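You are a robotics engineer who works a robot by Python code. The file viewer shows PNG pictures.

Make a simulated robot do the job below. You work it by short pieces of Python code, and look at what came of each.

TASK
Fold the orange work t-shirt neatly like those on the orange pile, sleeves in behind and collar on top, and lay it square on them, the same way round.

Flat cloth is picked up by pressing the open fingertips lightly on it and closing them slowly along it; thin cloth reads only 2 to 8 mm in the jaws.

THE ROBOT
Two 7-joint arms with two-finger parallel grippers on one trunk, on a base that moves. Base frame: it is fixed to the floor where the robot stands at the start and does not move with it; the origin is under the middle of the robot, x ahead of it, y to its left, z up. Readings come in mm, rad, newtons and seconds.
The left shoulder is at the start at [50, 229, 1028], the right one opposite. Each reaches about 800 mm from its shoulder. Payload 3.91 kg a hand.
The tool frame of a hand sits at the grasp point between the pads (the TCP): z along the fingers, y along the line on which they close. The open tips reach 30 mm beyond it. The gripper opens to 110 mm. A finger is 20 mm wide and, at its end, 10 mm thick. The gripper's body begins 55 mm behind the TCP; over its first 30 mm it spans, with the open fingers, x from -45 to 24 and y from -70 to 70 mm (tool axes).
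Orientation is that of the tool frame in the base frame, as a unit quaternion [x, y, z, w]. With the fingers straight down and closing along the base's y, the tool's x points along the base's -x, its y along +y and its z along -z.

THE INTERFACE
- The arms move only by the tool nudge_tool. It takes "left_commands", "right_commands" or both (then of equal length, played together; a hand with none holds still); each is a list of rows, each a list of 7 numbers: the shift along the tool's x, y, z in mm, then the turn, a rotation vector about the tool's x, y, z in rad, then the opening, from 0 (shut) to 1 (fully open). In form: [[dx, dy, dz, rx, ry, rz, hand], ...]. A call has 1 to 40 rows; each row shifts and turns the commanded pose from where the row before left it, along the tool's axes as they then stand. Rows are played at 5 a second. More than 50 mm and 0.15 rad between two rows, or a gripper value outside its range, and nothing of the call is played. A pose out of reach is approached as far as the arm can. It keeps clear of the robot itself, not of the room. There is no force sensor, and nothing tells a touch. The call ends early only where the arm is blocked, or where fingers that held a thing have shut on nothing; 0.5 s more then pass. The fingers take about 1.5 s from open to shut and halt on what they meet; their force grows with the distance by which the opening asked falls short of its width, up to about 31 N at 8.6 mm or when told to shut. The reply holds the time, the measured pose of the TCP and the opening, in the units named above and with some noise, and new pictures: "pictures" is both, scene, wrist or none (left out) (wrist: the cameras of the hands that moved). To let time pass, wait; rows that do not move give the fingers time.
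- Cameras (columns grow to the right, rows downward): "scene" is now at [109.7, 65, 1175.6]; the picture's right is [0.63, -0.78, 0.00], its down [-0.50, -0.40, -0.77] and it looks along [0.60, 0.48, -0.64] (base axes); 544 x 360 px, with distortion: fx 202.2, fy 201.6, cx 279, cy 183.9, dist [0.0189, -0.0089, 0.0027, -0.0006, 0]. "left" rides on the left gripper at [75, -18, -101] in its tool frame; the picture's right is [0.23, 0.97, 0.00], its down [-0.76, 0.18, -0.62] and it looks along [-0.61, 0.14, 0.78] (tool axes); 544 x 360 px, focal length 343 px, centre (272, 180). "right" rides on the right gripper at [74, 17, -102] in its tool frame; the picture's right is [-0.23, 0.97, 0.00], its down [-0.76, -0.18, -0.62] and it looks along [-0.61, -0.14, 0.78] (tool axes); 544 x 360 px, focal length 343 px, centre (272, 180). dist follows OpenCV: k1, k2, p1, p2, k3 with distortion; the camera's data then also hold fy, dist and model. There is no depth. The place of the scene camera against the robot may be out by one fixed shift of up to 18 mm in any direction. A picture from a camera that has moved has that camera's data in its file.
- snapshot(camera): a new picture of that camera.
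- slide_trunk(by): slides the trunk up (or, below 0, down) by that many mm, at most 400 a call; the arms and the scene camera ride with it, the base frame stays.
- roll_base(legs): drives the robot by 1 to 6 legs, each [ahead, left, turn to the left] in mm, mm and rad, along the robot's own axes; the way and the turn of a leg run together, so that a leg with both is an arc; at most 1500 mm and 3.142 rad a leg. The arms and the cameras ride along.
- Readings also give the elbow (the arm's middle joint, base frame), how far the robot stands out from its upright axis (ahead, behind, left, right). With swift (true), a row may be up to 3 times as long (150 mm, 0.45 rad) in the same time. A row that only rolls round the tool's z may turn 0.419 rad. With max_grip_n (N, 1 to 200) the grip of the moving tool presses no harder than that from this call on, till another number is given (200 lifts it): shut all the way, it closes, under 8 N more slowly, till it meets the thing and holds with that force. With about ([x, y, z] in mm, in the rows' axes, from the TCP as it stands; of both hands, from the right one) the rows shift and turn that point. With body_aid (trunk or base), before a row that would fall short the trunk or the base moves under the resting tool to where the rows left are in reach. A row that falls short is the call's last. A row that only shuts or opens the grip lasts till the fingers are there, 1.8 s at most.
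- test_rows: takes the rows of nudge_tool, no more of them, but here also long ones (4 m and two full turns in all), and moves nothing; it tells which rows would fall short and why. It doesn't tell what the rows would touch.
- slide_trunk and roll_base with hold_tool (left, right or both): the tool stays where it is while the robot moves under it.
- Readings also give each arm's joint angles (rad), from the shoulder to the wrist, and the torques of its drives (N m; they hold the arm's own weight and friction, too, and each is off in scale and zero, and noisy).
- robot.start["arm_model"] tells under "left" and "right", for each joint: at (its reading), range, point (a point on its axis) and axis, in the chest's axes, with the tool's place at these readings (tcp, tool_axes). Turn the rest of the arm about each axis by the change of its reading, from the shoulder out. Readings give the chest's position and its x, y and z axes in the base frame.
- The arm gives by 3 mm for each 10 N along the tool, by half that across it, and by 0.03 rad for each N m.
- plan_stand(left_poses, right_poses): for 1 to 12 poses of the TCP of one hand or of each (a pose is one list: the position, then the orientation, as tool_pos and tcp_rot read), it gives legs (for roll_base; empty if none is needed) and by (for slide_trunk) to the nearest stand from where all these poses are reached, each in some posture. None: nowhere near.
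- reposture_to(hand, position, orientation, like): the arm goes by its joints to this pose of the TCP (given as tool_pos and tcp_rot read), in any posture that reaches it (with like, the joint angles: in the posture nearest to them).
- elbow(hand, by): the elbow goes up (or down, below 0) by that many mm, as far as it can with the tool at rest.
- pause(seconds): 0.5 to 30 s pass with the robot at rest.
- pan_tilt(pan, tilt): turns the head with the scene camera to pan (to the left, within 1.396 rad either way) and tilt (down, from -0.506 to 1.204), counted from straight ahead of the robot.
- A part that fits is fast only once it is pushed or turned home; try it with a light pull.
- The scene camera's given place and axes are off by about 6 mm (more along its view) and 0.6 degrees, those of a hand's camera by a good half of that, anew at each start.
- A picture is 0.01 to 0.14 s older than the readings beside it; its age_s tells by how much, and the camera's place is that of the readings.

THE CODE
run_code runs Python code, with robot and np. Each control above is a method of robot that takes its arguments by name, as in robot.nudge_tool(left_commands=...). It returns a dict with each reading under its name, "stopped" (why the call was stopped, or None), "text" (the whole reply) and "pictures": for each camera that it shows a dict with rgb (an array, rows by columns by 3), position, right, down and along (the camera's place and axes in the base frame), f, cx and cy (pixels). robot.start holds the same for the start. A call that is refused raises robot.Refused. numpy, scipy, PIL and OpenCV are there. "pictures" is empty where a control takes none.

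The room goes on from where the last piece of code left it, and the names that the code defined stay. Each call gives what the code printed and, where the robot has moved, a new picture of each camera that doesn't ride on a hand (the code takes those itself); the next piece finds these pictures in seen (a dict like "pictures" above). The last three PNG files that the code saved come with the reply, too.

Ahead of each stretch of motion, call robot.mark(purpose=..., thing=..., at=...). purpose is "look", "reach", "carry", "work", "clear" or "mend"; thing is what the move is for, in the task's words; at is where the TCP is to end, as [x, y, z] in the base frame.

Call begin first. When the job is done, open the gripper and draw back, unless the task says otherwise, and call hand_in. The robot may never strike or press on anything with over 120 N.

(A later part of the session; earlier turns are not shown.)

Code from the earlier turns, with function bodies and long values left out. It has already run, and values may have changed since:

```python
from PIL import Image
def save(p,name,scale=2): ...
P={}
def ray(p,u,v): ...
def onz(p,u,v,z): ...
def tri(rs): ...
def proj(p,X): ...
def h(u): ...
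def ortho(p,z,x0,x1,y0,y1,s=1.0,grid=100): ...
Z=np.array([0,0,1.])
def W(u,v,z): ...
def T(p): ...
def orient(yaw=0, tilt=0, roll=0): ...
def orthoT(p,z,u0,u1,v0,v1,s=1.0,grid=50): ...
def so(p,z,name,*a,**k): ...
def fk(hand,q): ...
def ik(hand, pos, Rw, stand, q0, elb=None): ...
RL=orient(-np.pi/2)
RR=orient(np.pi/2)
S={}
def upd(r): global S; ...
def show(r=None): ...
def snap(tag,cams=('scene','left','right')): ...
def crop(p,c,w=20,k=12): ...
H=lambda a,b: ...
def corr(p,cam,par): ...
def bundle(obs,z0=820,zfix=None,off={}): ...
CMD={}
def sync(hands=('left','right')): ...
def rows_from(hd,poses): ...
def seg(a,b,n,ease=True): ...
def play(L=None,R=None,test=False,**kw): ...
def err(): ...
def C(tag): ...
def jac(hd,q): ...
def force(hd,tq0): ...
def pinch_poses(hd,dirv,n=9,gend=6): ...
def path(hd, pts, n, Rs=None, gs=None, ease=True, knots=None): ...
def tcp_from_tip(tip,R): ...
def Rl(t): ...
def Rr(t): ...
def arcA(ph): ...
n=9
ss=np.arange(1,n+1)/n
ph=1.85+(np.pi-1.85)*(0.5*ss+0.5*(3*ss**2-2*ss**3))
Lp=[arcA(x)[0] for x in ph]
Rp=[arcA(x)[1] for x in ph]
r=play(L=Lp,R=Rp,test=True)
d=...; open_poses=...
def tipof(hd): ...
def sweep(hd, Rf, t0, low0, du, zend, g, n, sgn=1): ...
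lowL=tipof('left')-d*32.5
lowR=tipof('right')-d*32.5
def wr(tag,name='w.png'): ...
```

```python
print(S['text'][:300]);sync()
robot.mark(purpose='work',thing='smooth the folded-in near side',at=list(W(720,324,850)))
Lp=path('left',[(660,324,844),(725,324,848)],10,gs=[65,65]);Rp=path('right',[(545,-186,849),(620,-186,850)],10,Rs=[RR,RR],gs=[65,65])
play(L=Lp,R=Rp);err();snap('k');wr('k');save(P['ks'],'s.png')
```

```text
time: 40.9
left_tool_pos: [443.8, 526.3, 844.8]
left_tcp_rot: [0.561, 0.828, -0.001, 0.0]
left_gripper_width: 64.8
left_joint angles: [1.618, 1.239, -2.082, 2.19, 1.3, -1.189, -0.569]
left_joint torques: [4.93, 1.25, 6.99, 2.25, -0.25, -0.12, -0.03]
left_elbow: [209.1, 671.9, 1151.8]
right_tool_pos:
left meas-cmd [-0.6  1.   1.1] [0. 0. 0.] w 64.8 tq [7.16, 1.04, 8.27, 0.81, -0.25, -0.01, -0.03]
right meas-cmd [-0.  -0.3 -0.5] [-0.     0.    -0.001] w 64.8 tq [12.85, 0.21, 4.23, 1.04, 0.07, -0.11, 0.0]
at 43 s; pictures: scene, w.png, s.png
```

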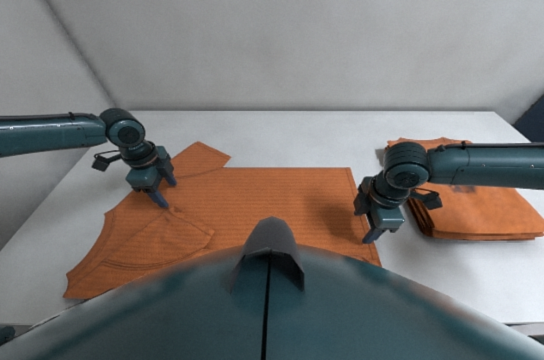

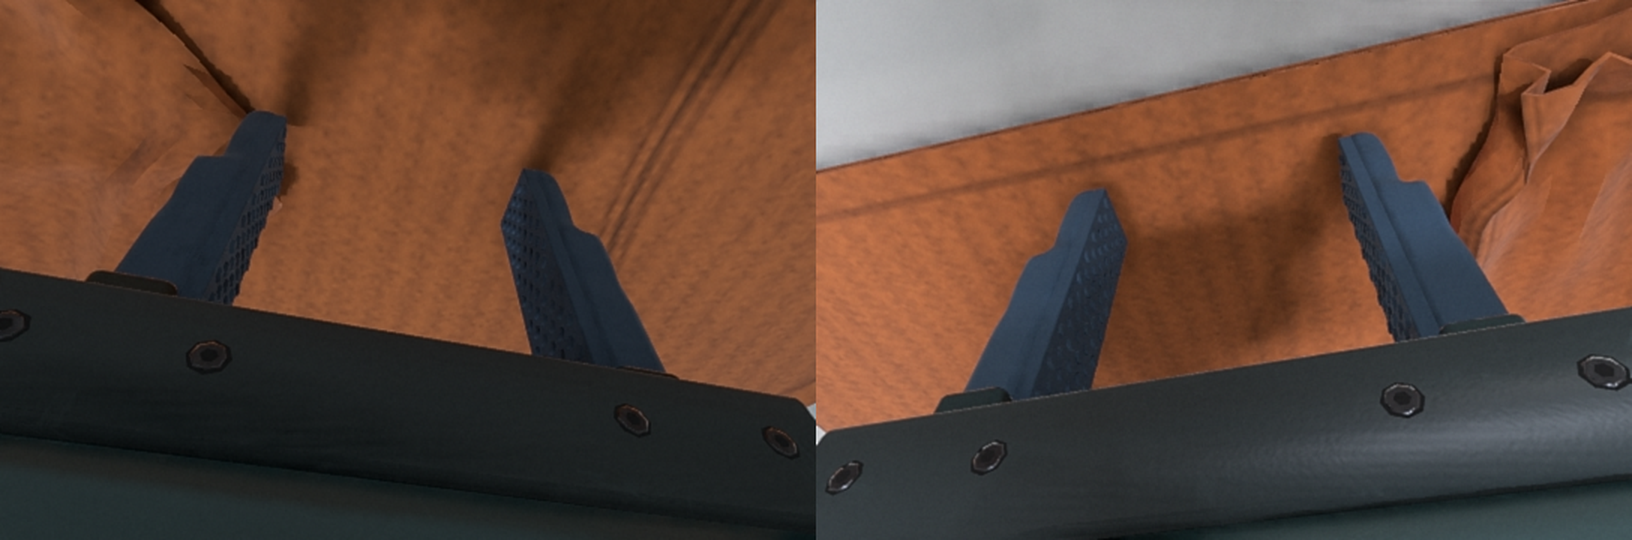

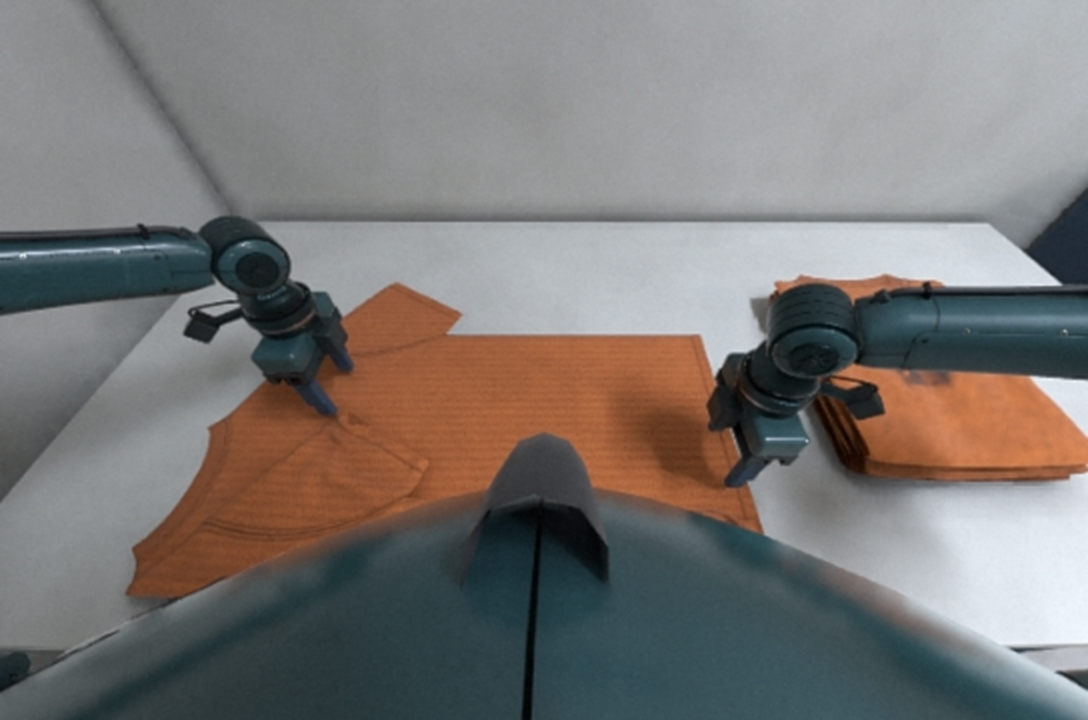

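```python
so(C('ks'),804,'o1.png',400,1100,-700,600,1.05)
a=orthoT(C('jr'),808,400,700,-280,20,2,grid=20);b=orthoT(C('kr'),808,400,700,-280,20,2,grid=20)
Image.fromarray(np.hstack([a,b])).save('o3.png')
```

```text
at 43 s; pictures: o1.png, o3.png
```

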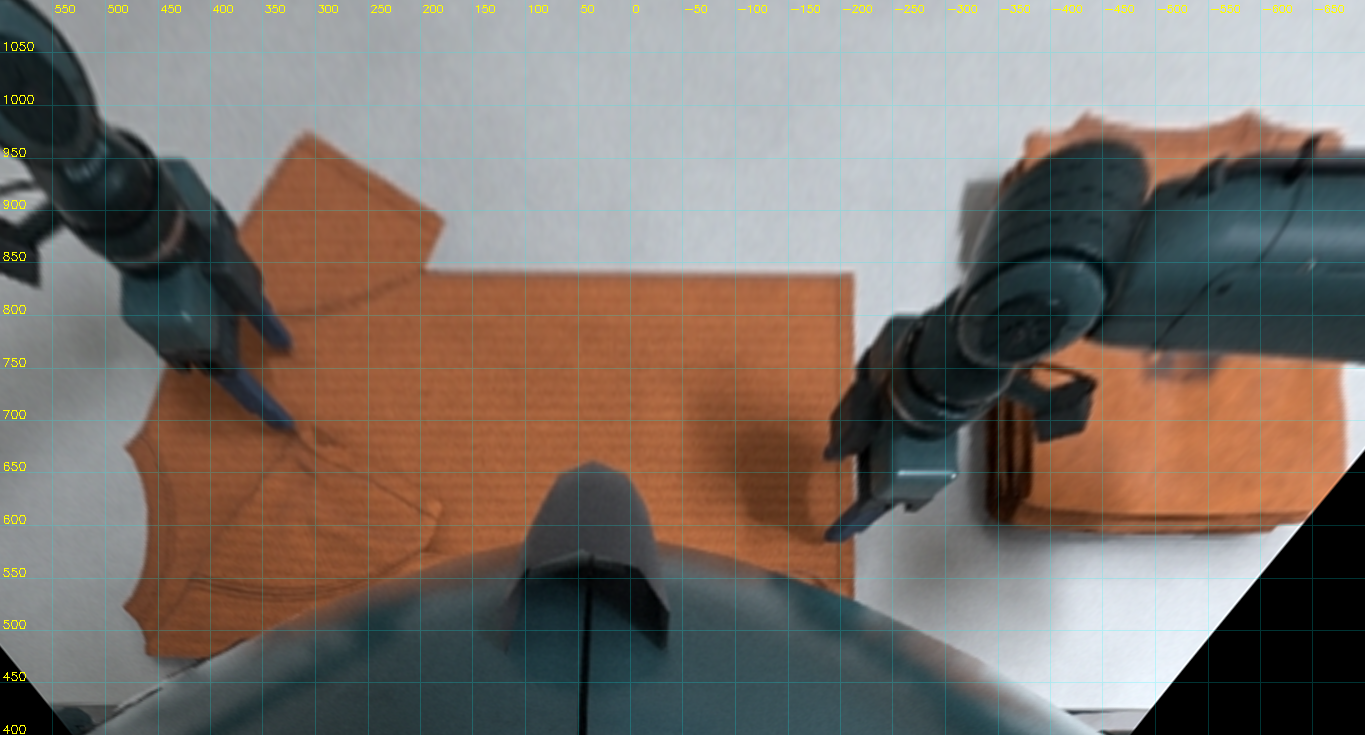

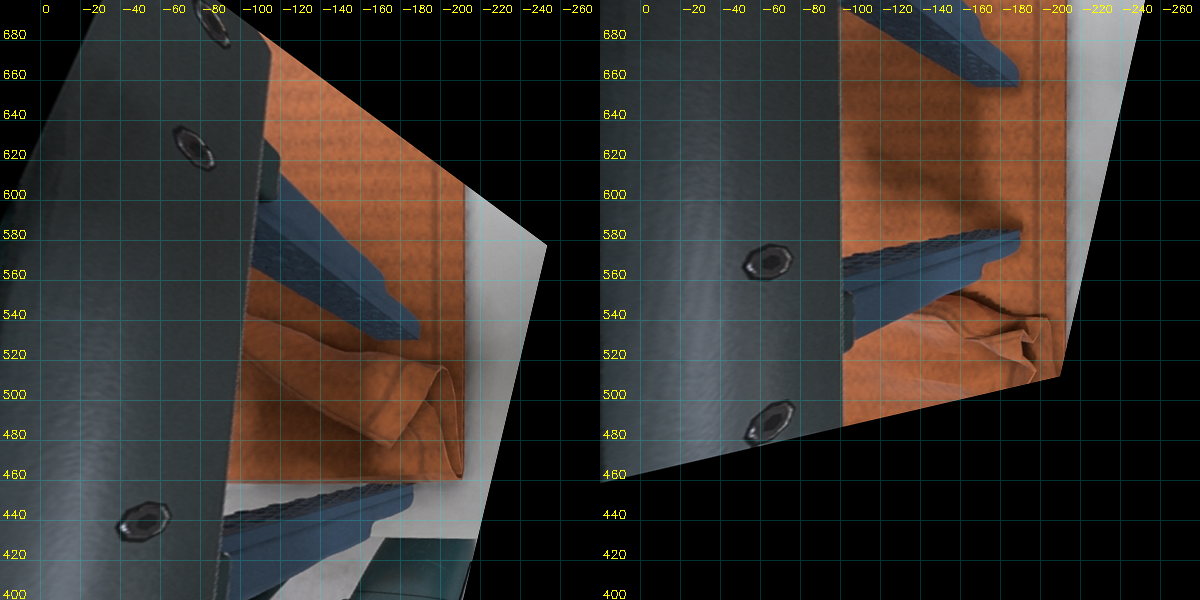

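```python
GL=np.array([916,302,0.]);GR=np.array([799,-190,0.])
robot.mark(purpose='reach',thing='far sleeve and far hem corner of the t-shirt',at=list(W(916,302,850)))
Lp=path('left',[(790,318,890),GL+Z*912],9,gs=[62,60]);Rp=path('right',[(680,-187,892),GR+Z*912],9,gs=[62,60])
r=play(L=Lp,R=Rp,test=True)
if 'every row' in r['text']:
    play(L=Lp,R=Rp);err();snap('m')
    upd(robot.slide_trunk(by=-60));show();sync();snap('n');wr('n')
    a=orthoT(C('nl'),804,780,1080,150,450,2,grid=20);b=orthoT(C('nr'),804,650,950,-280,20,2,grid=20)
    Image.fromarray(np.hstack([a,b])).save('o3.png')
```

```text
every row is in reach
left meas-cmd [-0.9  0.1 -0.1] [ 0.002  0.004 -0.   ] w 61.8 tq [11.62, 1.26, 4.29, -0.89, -0.26, 0.0, -0.03]
right meas-cmd [-0.5 -0.4 -0.5] [ 0.003 -0.001 -0.001] w 61.8 tq [17.91, -0.28, 4.89, 0.15, -0.07, 0.06, 0.11]
t 47.0 stopped None
left T [915.1 302.4 852.9] w 61.8 q [1.56, 0.356, -1.852, 0.593, 1.803, -1.407, -1.349] tq [11.01, 0.36, 4.7, -1.47, -0.23, 0.02, -0.09] elb [ 622.  349. 1088.]
right T [ 798.7 -190.9  853.3] w 61.8 q [1.585, 0.696, -1.761, 1.478, 1.597, -1.389, -0.792] tq [17.01, -0.22, 4.66, -0.43, -0.06, 0.06, 0.06] elb [ 574. -383. 1096.]
chest [ 274.1   30.3 1096.5] head rel -0.0025 [247.2, 131.5, 0.381] [700.0, 300.0, 380.0, 480.0]
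at 47 s; pictures: scene, w.png, o3.png
```

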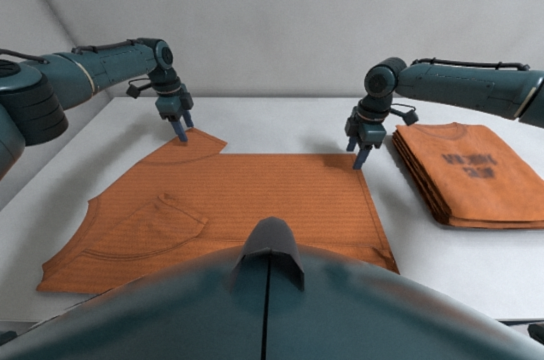

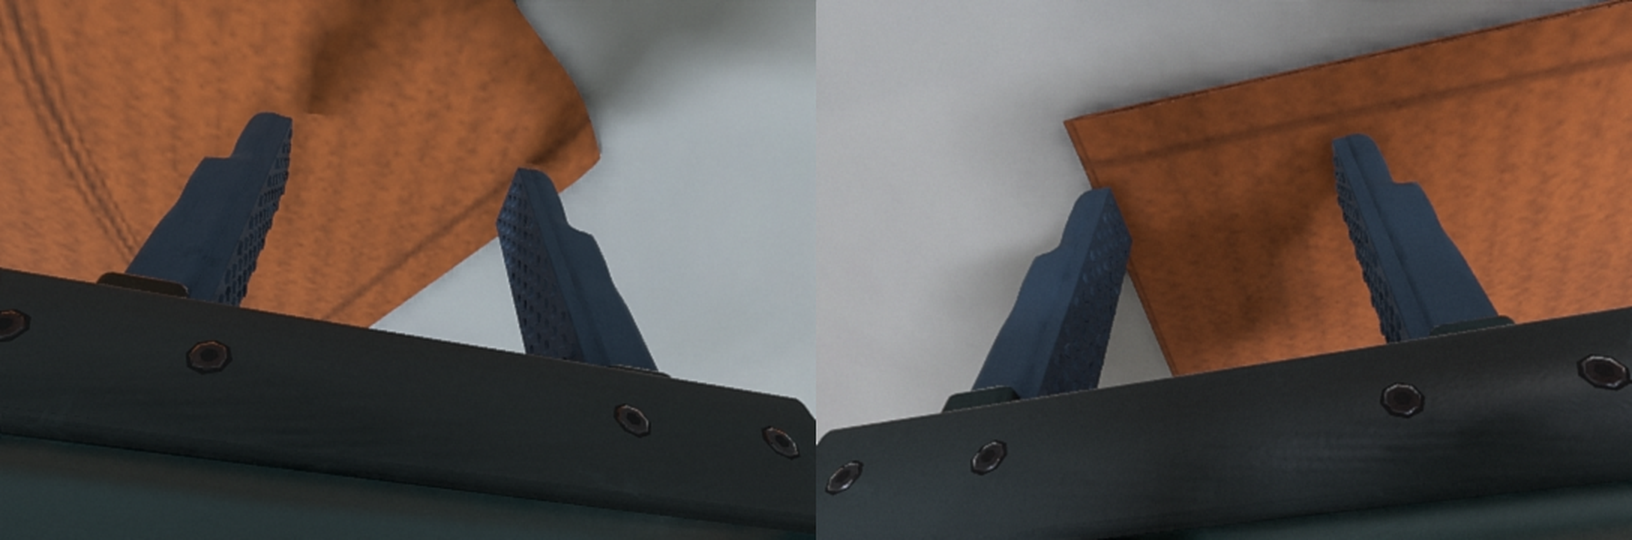

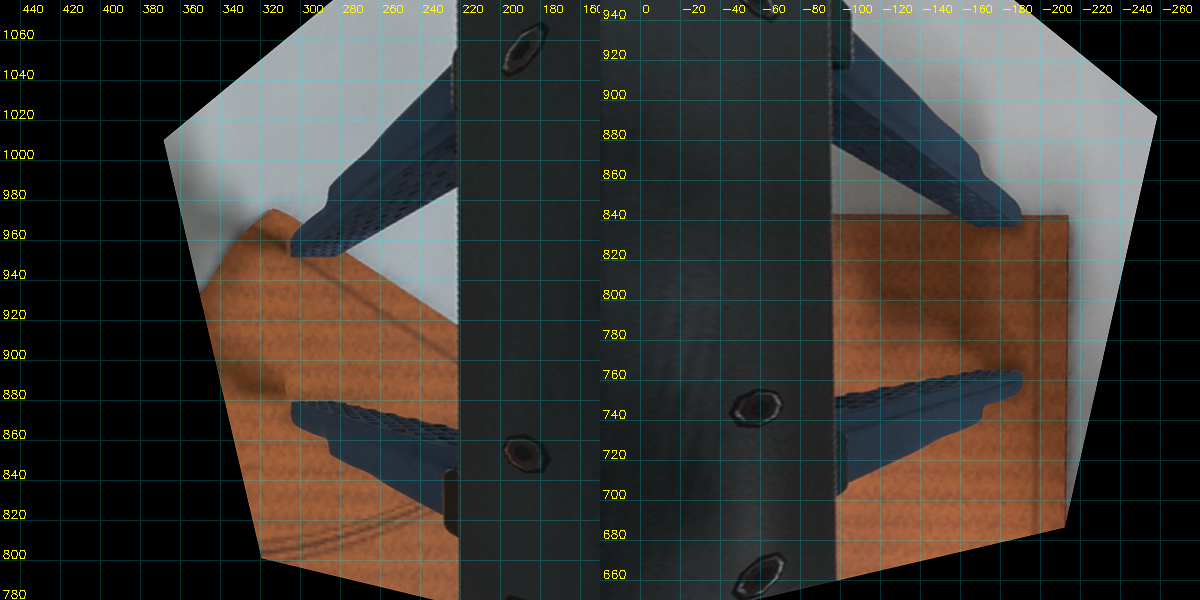

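```python
GL=np.array([921,307,0.]);GR=np.array([809,-193,0.])
Lp=seg(CMD['left'],(GL+Z*837,RL,48),4);Rp=seg(CMD['right'],(GR+Z*838,RR,48),4)
play(L=Lp,R=Rp,test=True)
play(L=Lp,R=Rp);err()
def press(first,hands=('left','right'),want=1.8,step=2.0,maxn=6):
    tq={hd:np.array(S[hd+'_joint torques']) for hd in hands};todo=list(hands)
    for k in range(maxn):
        a={hd[0].upper():[(CMD[hd][0]-Z*(first[hd] if k==0 else step),CMD[hd][1],CMD[hd][2])] for hd in todo}
        play(**a)
        for hd in list(todo):
            e=T(S[hd+'_tool_pos'])[2]-CMD[hd][0][2];f=force(hd,tq[hd])
            print(hd,'cmd z',CMD[hd][0][2].round(1),'err',e.round(1),'F',f.round(1))
            if e>=want: todo.remove(hd)
        if not todo: break
press({'left':7,'right':6})
```

```text
every row is in reach
left meas-cmd [-0.  -0.5 -0.1] [ 0.001  0.003 -0.001] w 47.8 tq [11.23, 1.59, 3.85, -0.91, -0.28, 0.0, -0.02]
right meas-cmd [ 0.2 -0.7 -1. ] [ 0.001 -0.002 -0.001] w 47.5 tq [17.58, -0.47, 4.77, -0.12, -0.02, 0.02, 0.03]
left cmd z 830.0 err 0.9 F [-1.   0.6  2.4]
right cmd z 832.0 err 1.6 F [-0.7 -0.3  5.4]
left cmd z 828.0 err 2.8 F [-0.6  1.   3.7]
right cmd z 830.0 err 3.4 F [-1.5 -0.8 10.5]
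at 49 s; pictures: scene
```

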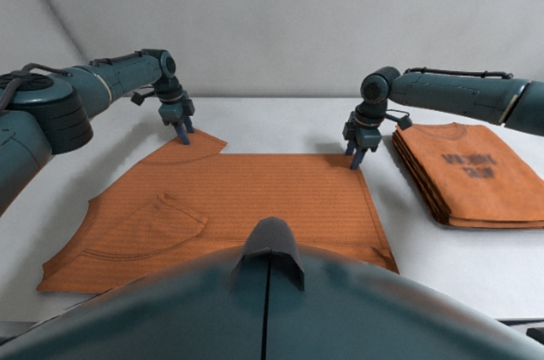

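```python
robot.mark(purpose='work',thing='pinch the far edge of the t-shirt',at=list(W(900,307,829)))
CMD['right'][0]=CMD['right'][0].copy()
Lp=pinch_poses('left',(-1,0,0),n=8);Rp=[(p+Z*1.0,R,g) for p,R,g in pinch_poses('right',(-1,0,0),n=8)]
play(L=Lp,R=Rp);err();snap('o');wr('o');print(CMD['left'][0],CMD['right'][0])
```

```text
left meas-cmd [ 0.5 -0.3  2.7] [-0.004 -0.005  0.004] w 4.2 tq [8.42, 1.34, 3.45, -0.22, 0.0, -0.37, -0.07]
right meas-cmd [1.5 0.6 2.4] [ 0.004 -0.002  0.002] w 4.5 tq [13.24, 0.21, 2.66, 0.28, 0.18, -0.25, 0.07]
[900. 307. 828.] [ 788. -193.  831.]
at 51 s; pictures: scene, w.png
```

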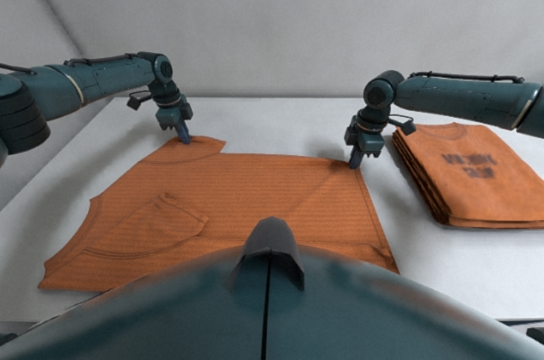

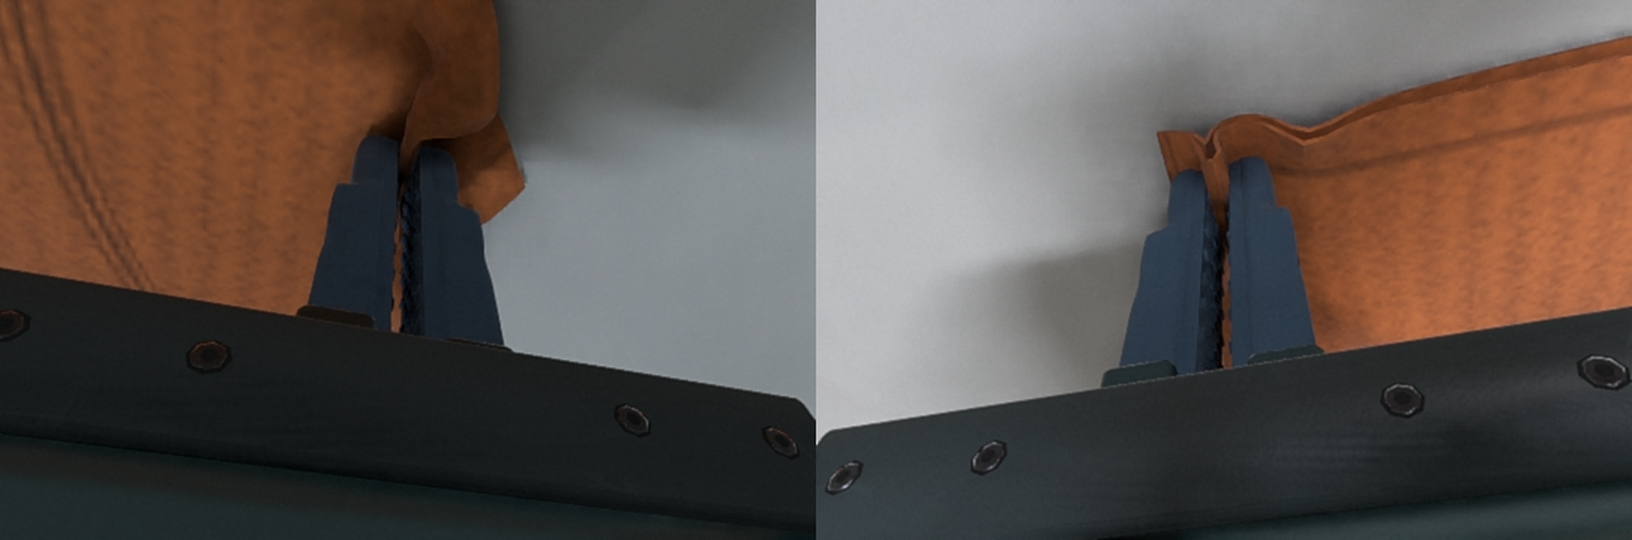

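```python
def arcC(ph):
    t=0.8*min(1,ph/np.pi*1.15);s=ph/np.pi
    rise=min(1,ph/0.35)
    L=tcp_from_tip((747+153*np.cos(ph),307,800+rise*14+12*s+128*np.sin(ph)),Rl(t));R=tcp_from_tip((740+48*np.cos(ph),-193,803+rise*14+5*s+38*np.sin(ph)),Rr(t))
    return (L,Rl(t),0),(R,Rr(t),0)
robot.mark(purpose='work',thing='fold the far side and sleeve in',at=list(W(*arcC(1.4)[0][0])))
n=10;ss=np.arange(1,n+1)/n;ph=1.4*(0.6*ss+0.4*(3*ss**2-2*ss**3))
Lp=[arcC(x)[0] for x in ph];Rp=[arcC(x)[1] for x in ph]
r=play(L=Lp,R=Rp,test=True)
if 'every row' in r['text']:
    play(L=Lp,R=Rp);err()
    upd(robot.roll_base(legs=[[-150,10,0]],hold_tool='both'));show();err()
    snap('p');wr('p');save(P['ps'],'s.png')
```

```text
every row is in reach
left meas-cmd [-0.1  0.3 -0.1] [-0.002 -0.002  0.004] w 4.0 tq [6.36, -2.02, 9.27, -0.71, -0.46, 0.25, -0.13]
right meas-cmd [ 0.4  0.8 -0.8] [-0.001  0.003 -0.002] w 4.0 tq [13.15, -0.56, 4.74, -0.12, -0.24, 0.01, -0.02]
t 57.5 stopped None
left T [762.2 307.2 972.4] w 4.0 q [1.82, 0.682, -1.833, 1.267, 1.559, -1.187, -0.962] tq [9.72, 0.13, 8.57, -1.17, -0.55, 0.28, -0.08] elb [ 422.  449. 1154.]
right T [ 736.7 -192.   883.1] w 4.0 q [1.607, 0.695, -1.756, 1.426, 1.319, -1.117, -0.756] tq [18.5, -0.04, 4.95, -0.1, -0.29, 0.22, 0.08] elb [ 424. -372. 1103.]
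chest [ 124.8   40.7 1097.2] head rel -0.0025 [98.7, 84.4, 0.378] [670.0, 300.0, 480.0, 480.0]
left meas-cmd [ 1.2  0.2 -0.6] [-0.004  0.002  0.002] w 4.0 tq [9.72, 0.13, 8.57, -1.17, -0.55, 0.28, -0.08]
right meas-cmd [ 0.5  1.  -1.1] [-0.001 -0.005 -0.001] w 4.0 tq [18.5, -0.04, 4.95, -0.1, -0.29, 0.22, 0.08]
at 58 s; pictures: scene, w.png, s.png
```

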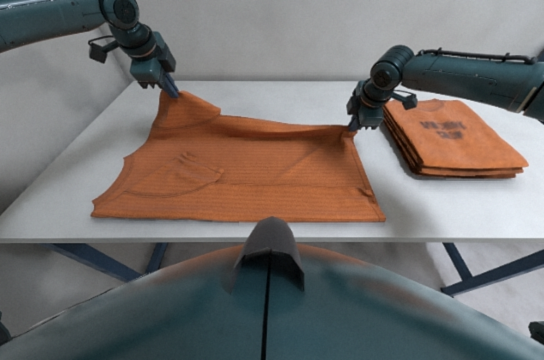

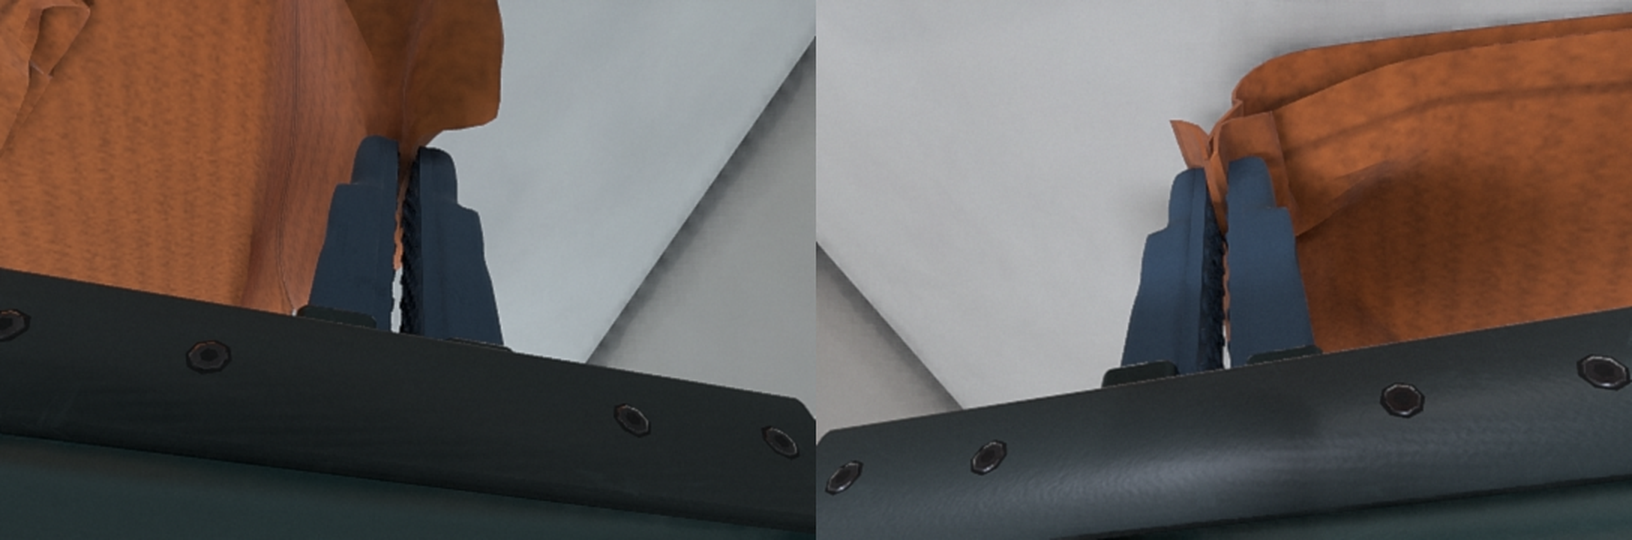

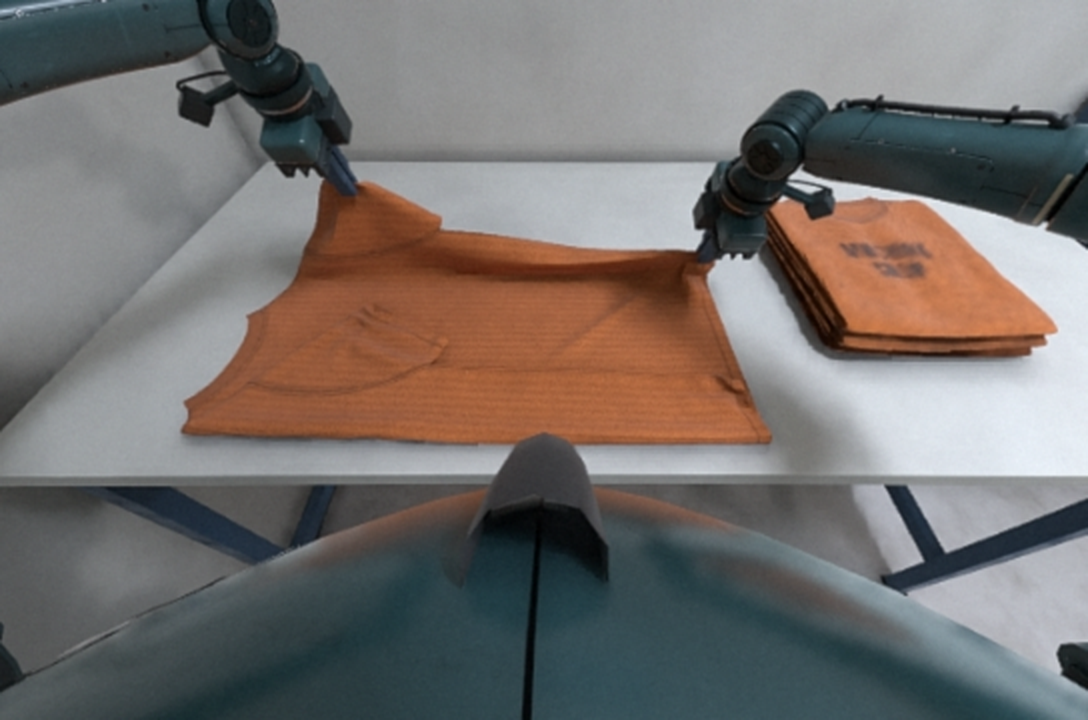

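```python
sync()
for hd in CMD: CMD[hd][2]=0
robot.mark(purpose='work',thing='fold the far side and sleeve in',at=list(W(*arcC(np.pi)[0][0])))
n=11;ss=np.arange(1,n+1)/n;ph=1.4+(np.pi-1.4)*(0.5*ss+0.5*(3*ss**2-2*ss**3))
Lp=[arcC(x)[0] for x in ph];Rp=[arcC(x)[1] for x in ph]
r=play(L=Lp,R=Rp,test=True)
if 'every row' in r['text']:
    play(L=Lp,R=Rp);err();show()
    snap('q');wr('q');so(C('qs'),808,'o1.png',400,1000,-350,600,1.4)
```

```text
every row is in reach
left meas-cmd [-0.4 -0.7  0.6] [-0.001  0.004  0.004] w 4.0 tq [5.47, 1.3, 7.61, 2.28, -0.87, -0.13, -0.12]
right meas-cmd [-0.1  0.7 -0. ] [-0.002  0.002 -0.002] w 4.2 tq [15.13, 0.23, 4.93, 0.82, -0.44, 0.05, -0.02]
t 60.2 stopped None
left T [572.  306.3 847.5] w 4.0 q [1.571, 1.206, -2.044, 2.288, 0.382, -1.026, -0.03] tq [5.47, 1.3, 7.61, 2.28, -0.87, -0.13, -0.12] elb [ 303.  553. 1089.]
right T [ 670.4 -192.3  842.9] w 4.2 q [1.449, 0.934, -1.826, 1.927, 0.538, -0.981, -0.157] tq [15.13, 0.23, 4.93, 0.82, -0.44, 0.05, -0.02] elb [ 371. -426. 1069.]
chest [ 124.4   40.8 1098.2] head rel -0.0024 [98.6, 84.3, 0.378] [580.0, 300.0, 580.0, 530.0]
at 60 s; pictures: scene, w.png, o1.png
```

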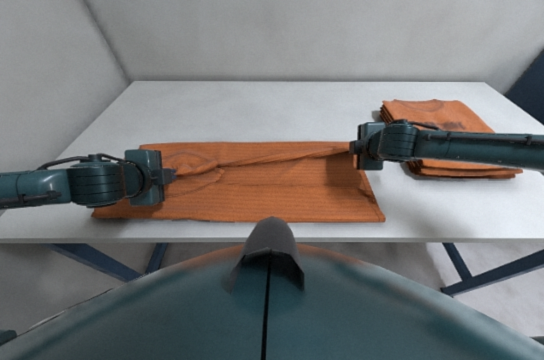

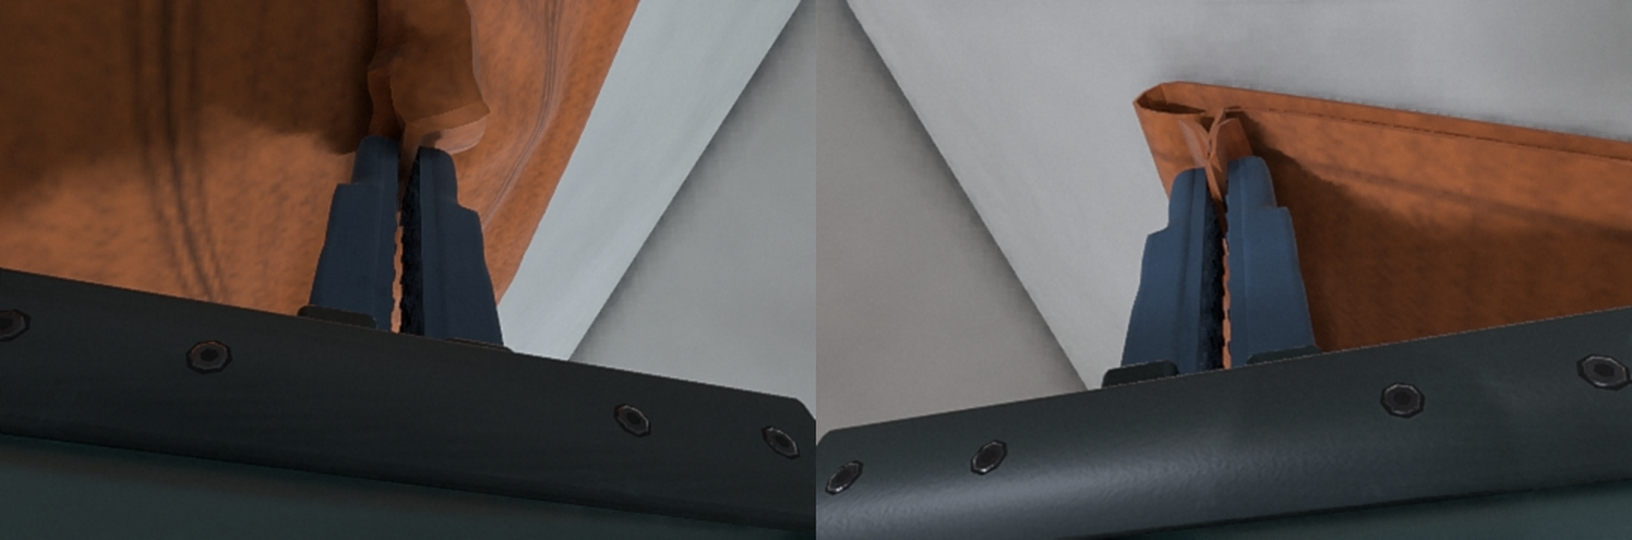

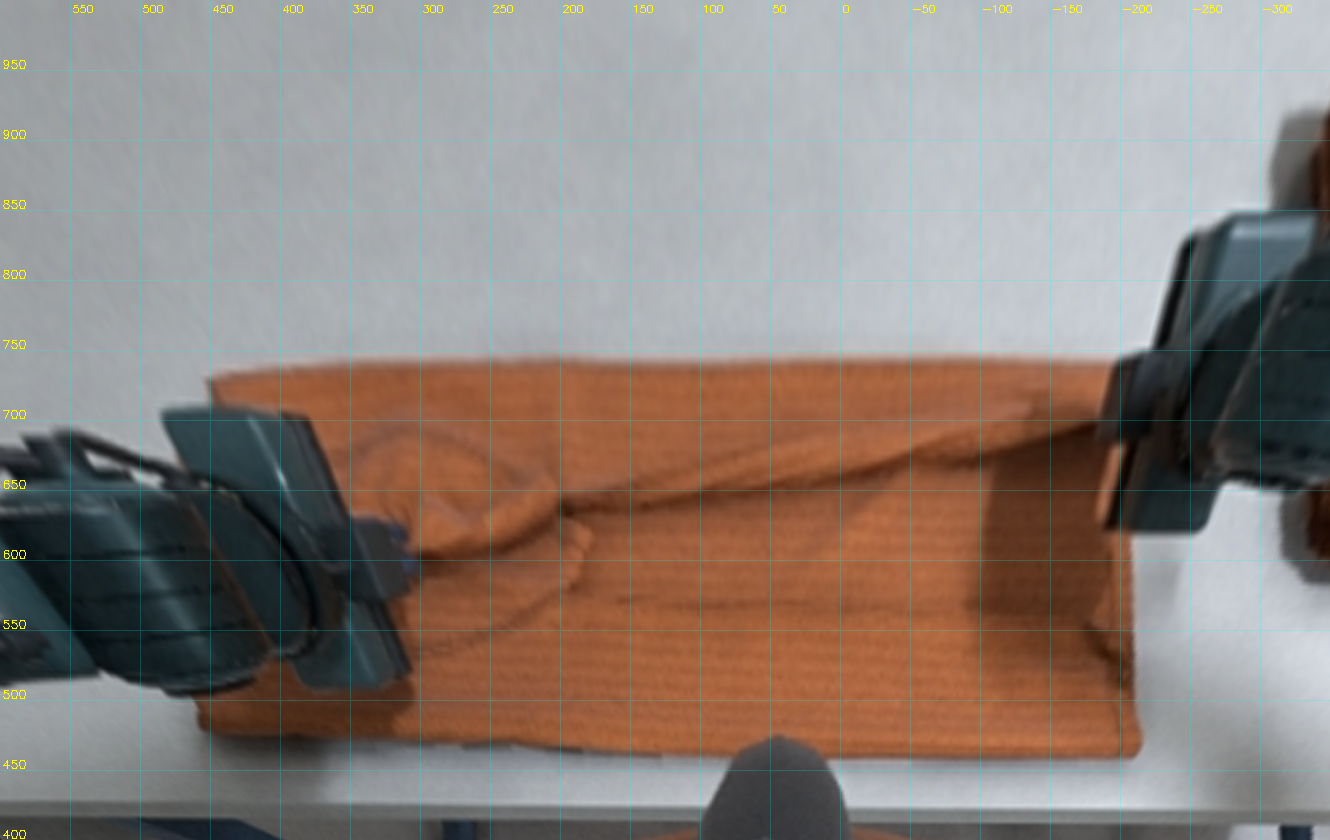

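```python
d=np.array([np.cos(.8),0,np.sin(.8)])
lowL=tipof('left')-d*2.5;lowR=tipof('right')-d*2.5;print(lowL,lowR)
robot.mark(purpose='clear',thing='far side of the t-shirt',at=list(W(610,307,852)))
Lp=open_poses('left',d,80,5)+sweep('left',Rl,.8,lowL,18,822,80,7,sgn=-1)
Rp=open_poses('right',d,70,5)+sweep('right',Rr,.8,lowR,22,819,70,7,sgn=-1)
r=play(L=Lp,R=Rp,test=True)
if 'every row' in r['text']:
    play(L=Lp,R=Rp);err();print(CMD['left'][0],CMD['right'][0])
    snap('r');wr('r');so(C('rs'),808,'o1.png',400,1000,-350,600,1.4)
```

```text
[592.258 307.    824.207] [ 690.258 -193.     820.207]
every row is in reach
left meas-cmd [ 0.3 -0.5  0.4] [-0.002 -0.001 -0.001] w 80.2 tq [8.54, -0.75, 8.63, -0.43, -0.2, -0.14, -0.05]
right meas-cmd [0.  0.8 0.2] [-0.002 -0.001  0.002] w 70.2 tq [19.84, 0.1, 4.04, -0.17, -0.07, 0.05, 0.12]
[614.258 307.    852.   ] [ 703.258 -193.     849.   ]
at 63 s; pictures: scene, w.png, o1.png
```

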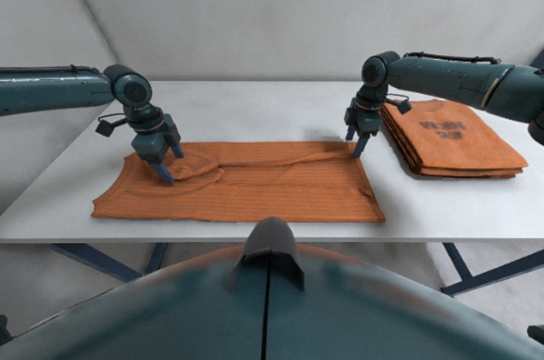

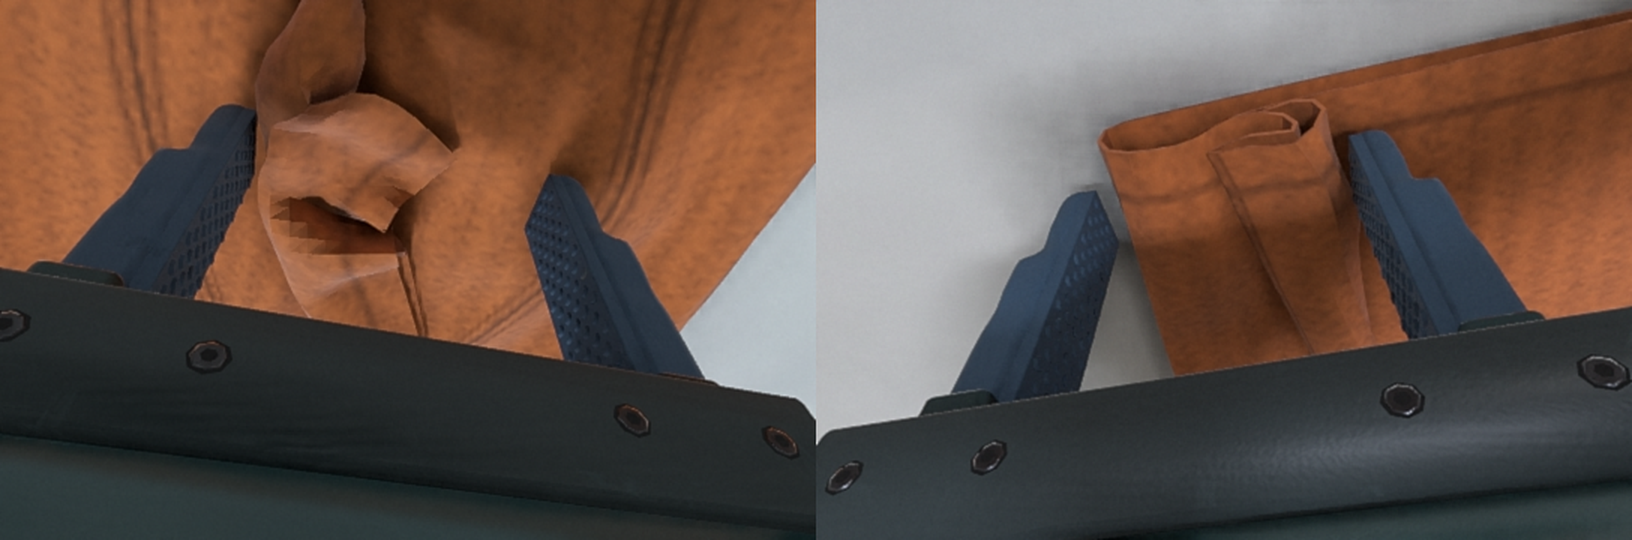

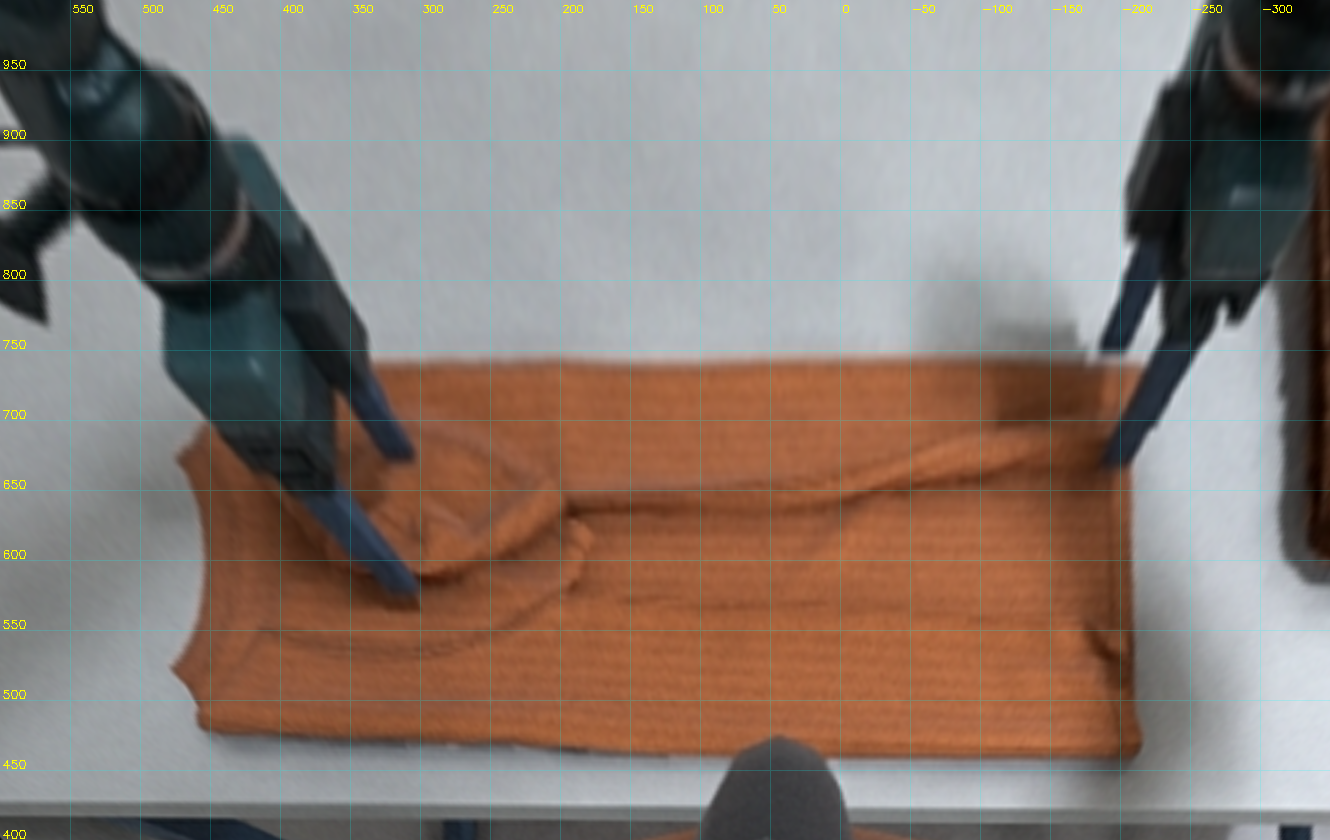

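```python
robot.mark(purpose='work',thing='smooth the folded-in far side',at=list(W(478,305,852)))
Lp=path('left',[(560,305,851),(478,305,850)],12,gs=[80,70]);Rp=path('right',[(680,-191,850),(630,-188,847),(582,-188,845)],12,gs=[70,70,70])
r=play(L=Lp,R=Rp,test=True)
if 'every row' in r['text']:
    play(L=Lp,R=Rp);err();show()
    snap('t');wr('t');so(C('ts'),808,'o1.png',400,1000,-350,600,1.4)
```

```text
every row is in reach
left meas-cmd [ 0.   0.2 -0.4] [-0.002 -0.004  0.002] w 70.2 tq [5.17, -1.66, 7.44, 0.46, 0.02, -0.13, -0.12]
right meas-cmd [0.4 0.3 0.3] [-0.003  0.001  0.002] w 70.2 tq [14.93, -0.76, 4.79, -0.21, 0.09, -0.11, 0.03]
t 66.0 stopped None
left T [478.  305.2 849.6] w 70.2 q [1.819, 1.154, -2.061, 2.211, 1.491, -1.297, -0.524] tq [5.17, -1.66, 7.44, 0.46, 0.02, -0.13, -0.12] elb [ 315.  546. 1121.]
right T [ 582.4 -187.7  845.3] w 70.2 q [1.611, 0.855, -1.815, 1.791, 1.546, -1.358, -0.641] tq [14.93, -0.76, 4.79, -0.21, 0.09, -0.11, 0.03] elb [ 391. -411. 1100.]
chest [ 124.6   40.9 1095.8] head rel -0.0024 [98.6, 84.3, 0.378] [510.0, 300.0, 570.0, 520.0]
at 66 s; pictures: scene, w.png, o1.png
```

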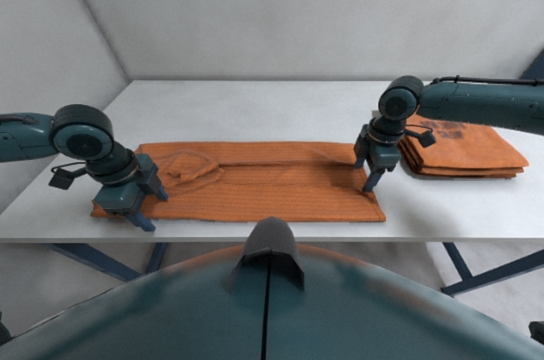

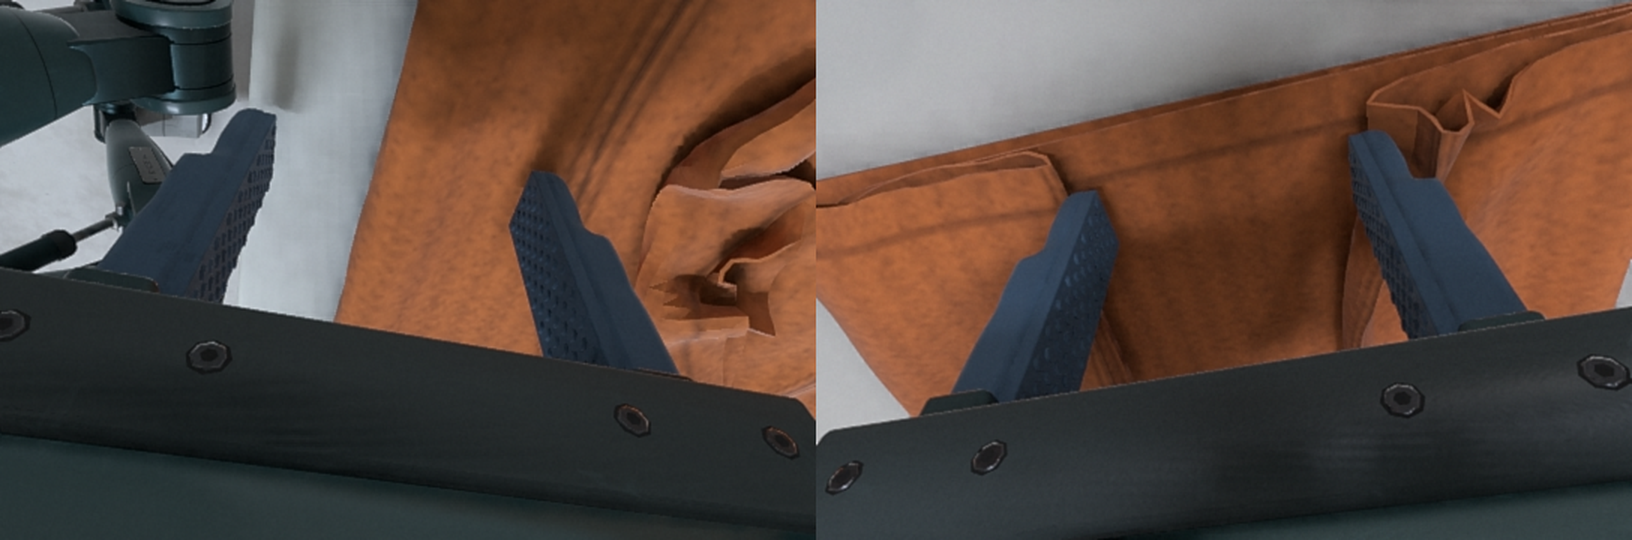

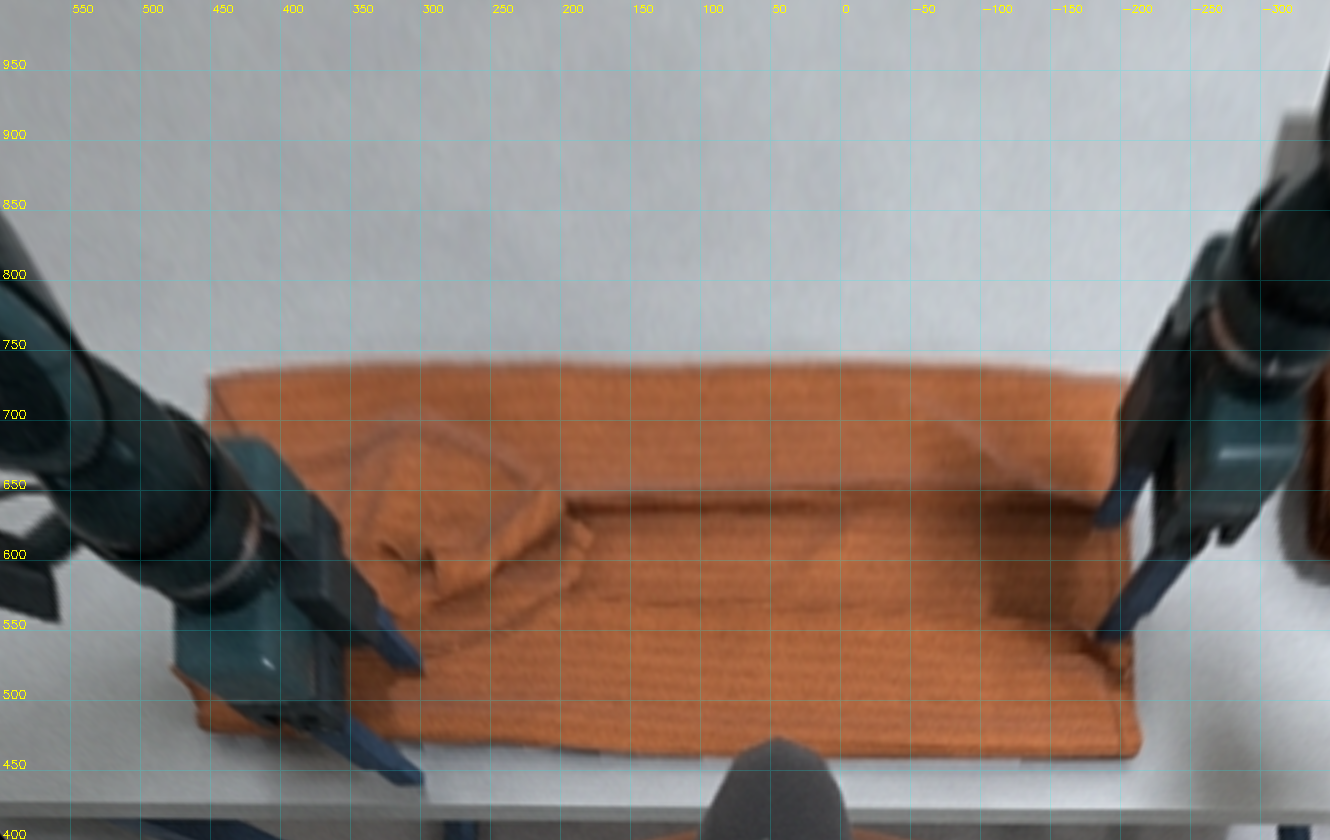

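```python
robot.mark(purpose='reach',thing='collar end of the t-shirt',at=list(W(570,325,925)))
Lp=path('left',[(490,308,885),(570,325,925)],7,gs=[70,70]);Rp=path('right',[(580,-180,885),(560,-110,930)],7,gs=[70,70])
play(L=Lp,R=Rp);err()
snap('u');save(P['ul'],'l.png');so(C('ul'),812,'o2.png',440,760,130,420,3,grid=20);so(C('us'),808,'o1.png',400,1000,-350,600,1.4)
```

```text
left meas-cmd [-0.4 -0.  -0.1] [ 0.     0.    -0.001] w 70.2 tq [7.37, -1.26, 8.66, -0.42, -0.28, 0.01, -0.04]
right meas-cmd [-0.1  0.4  0.6] [-0.003  0.001  0.002] w 70.2 tq [15.53, -0.22, 4.86, -0.97, 0.07, 0.0, 0.0]
at 68 s; pictures: scene, l.png, o2.png, o1.png
```

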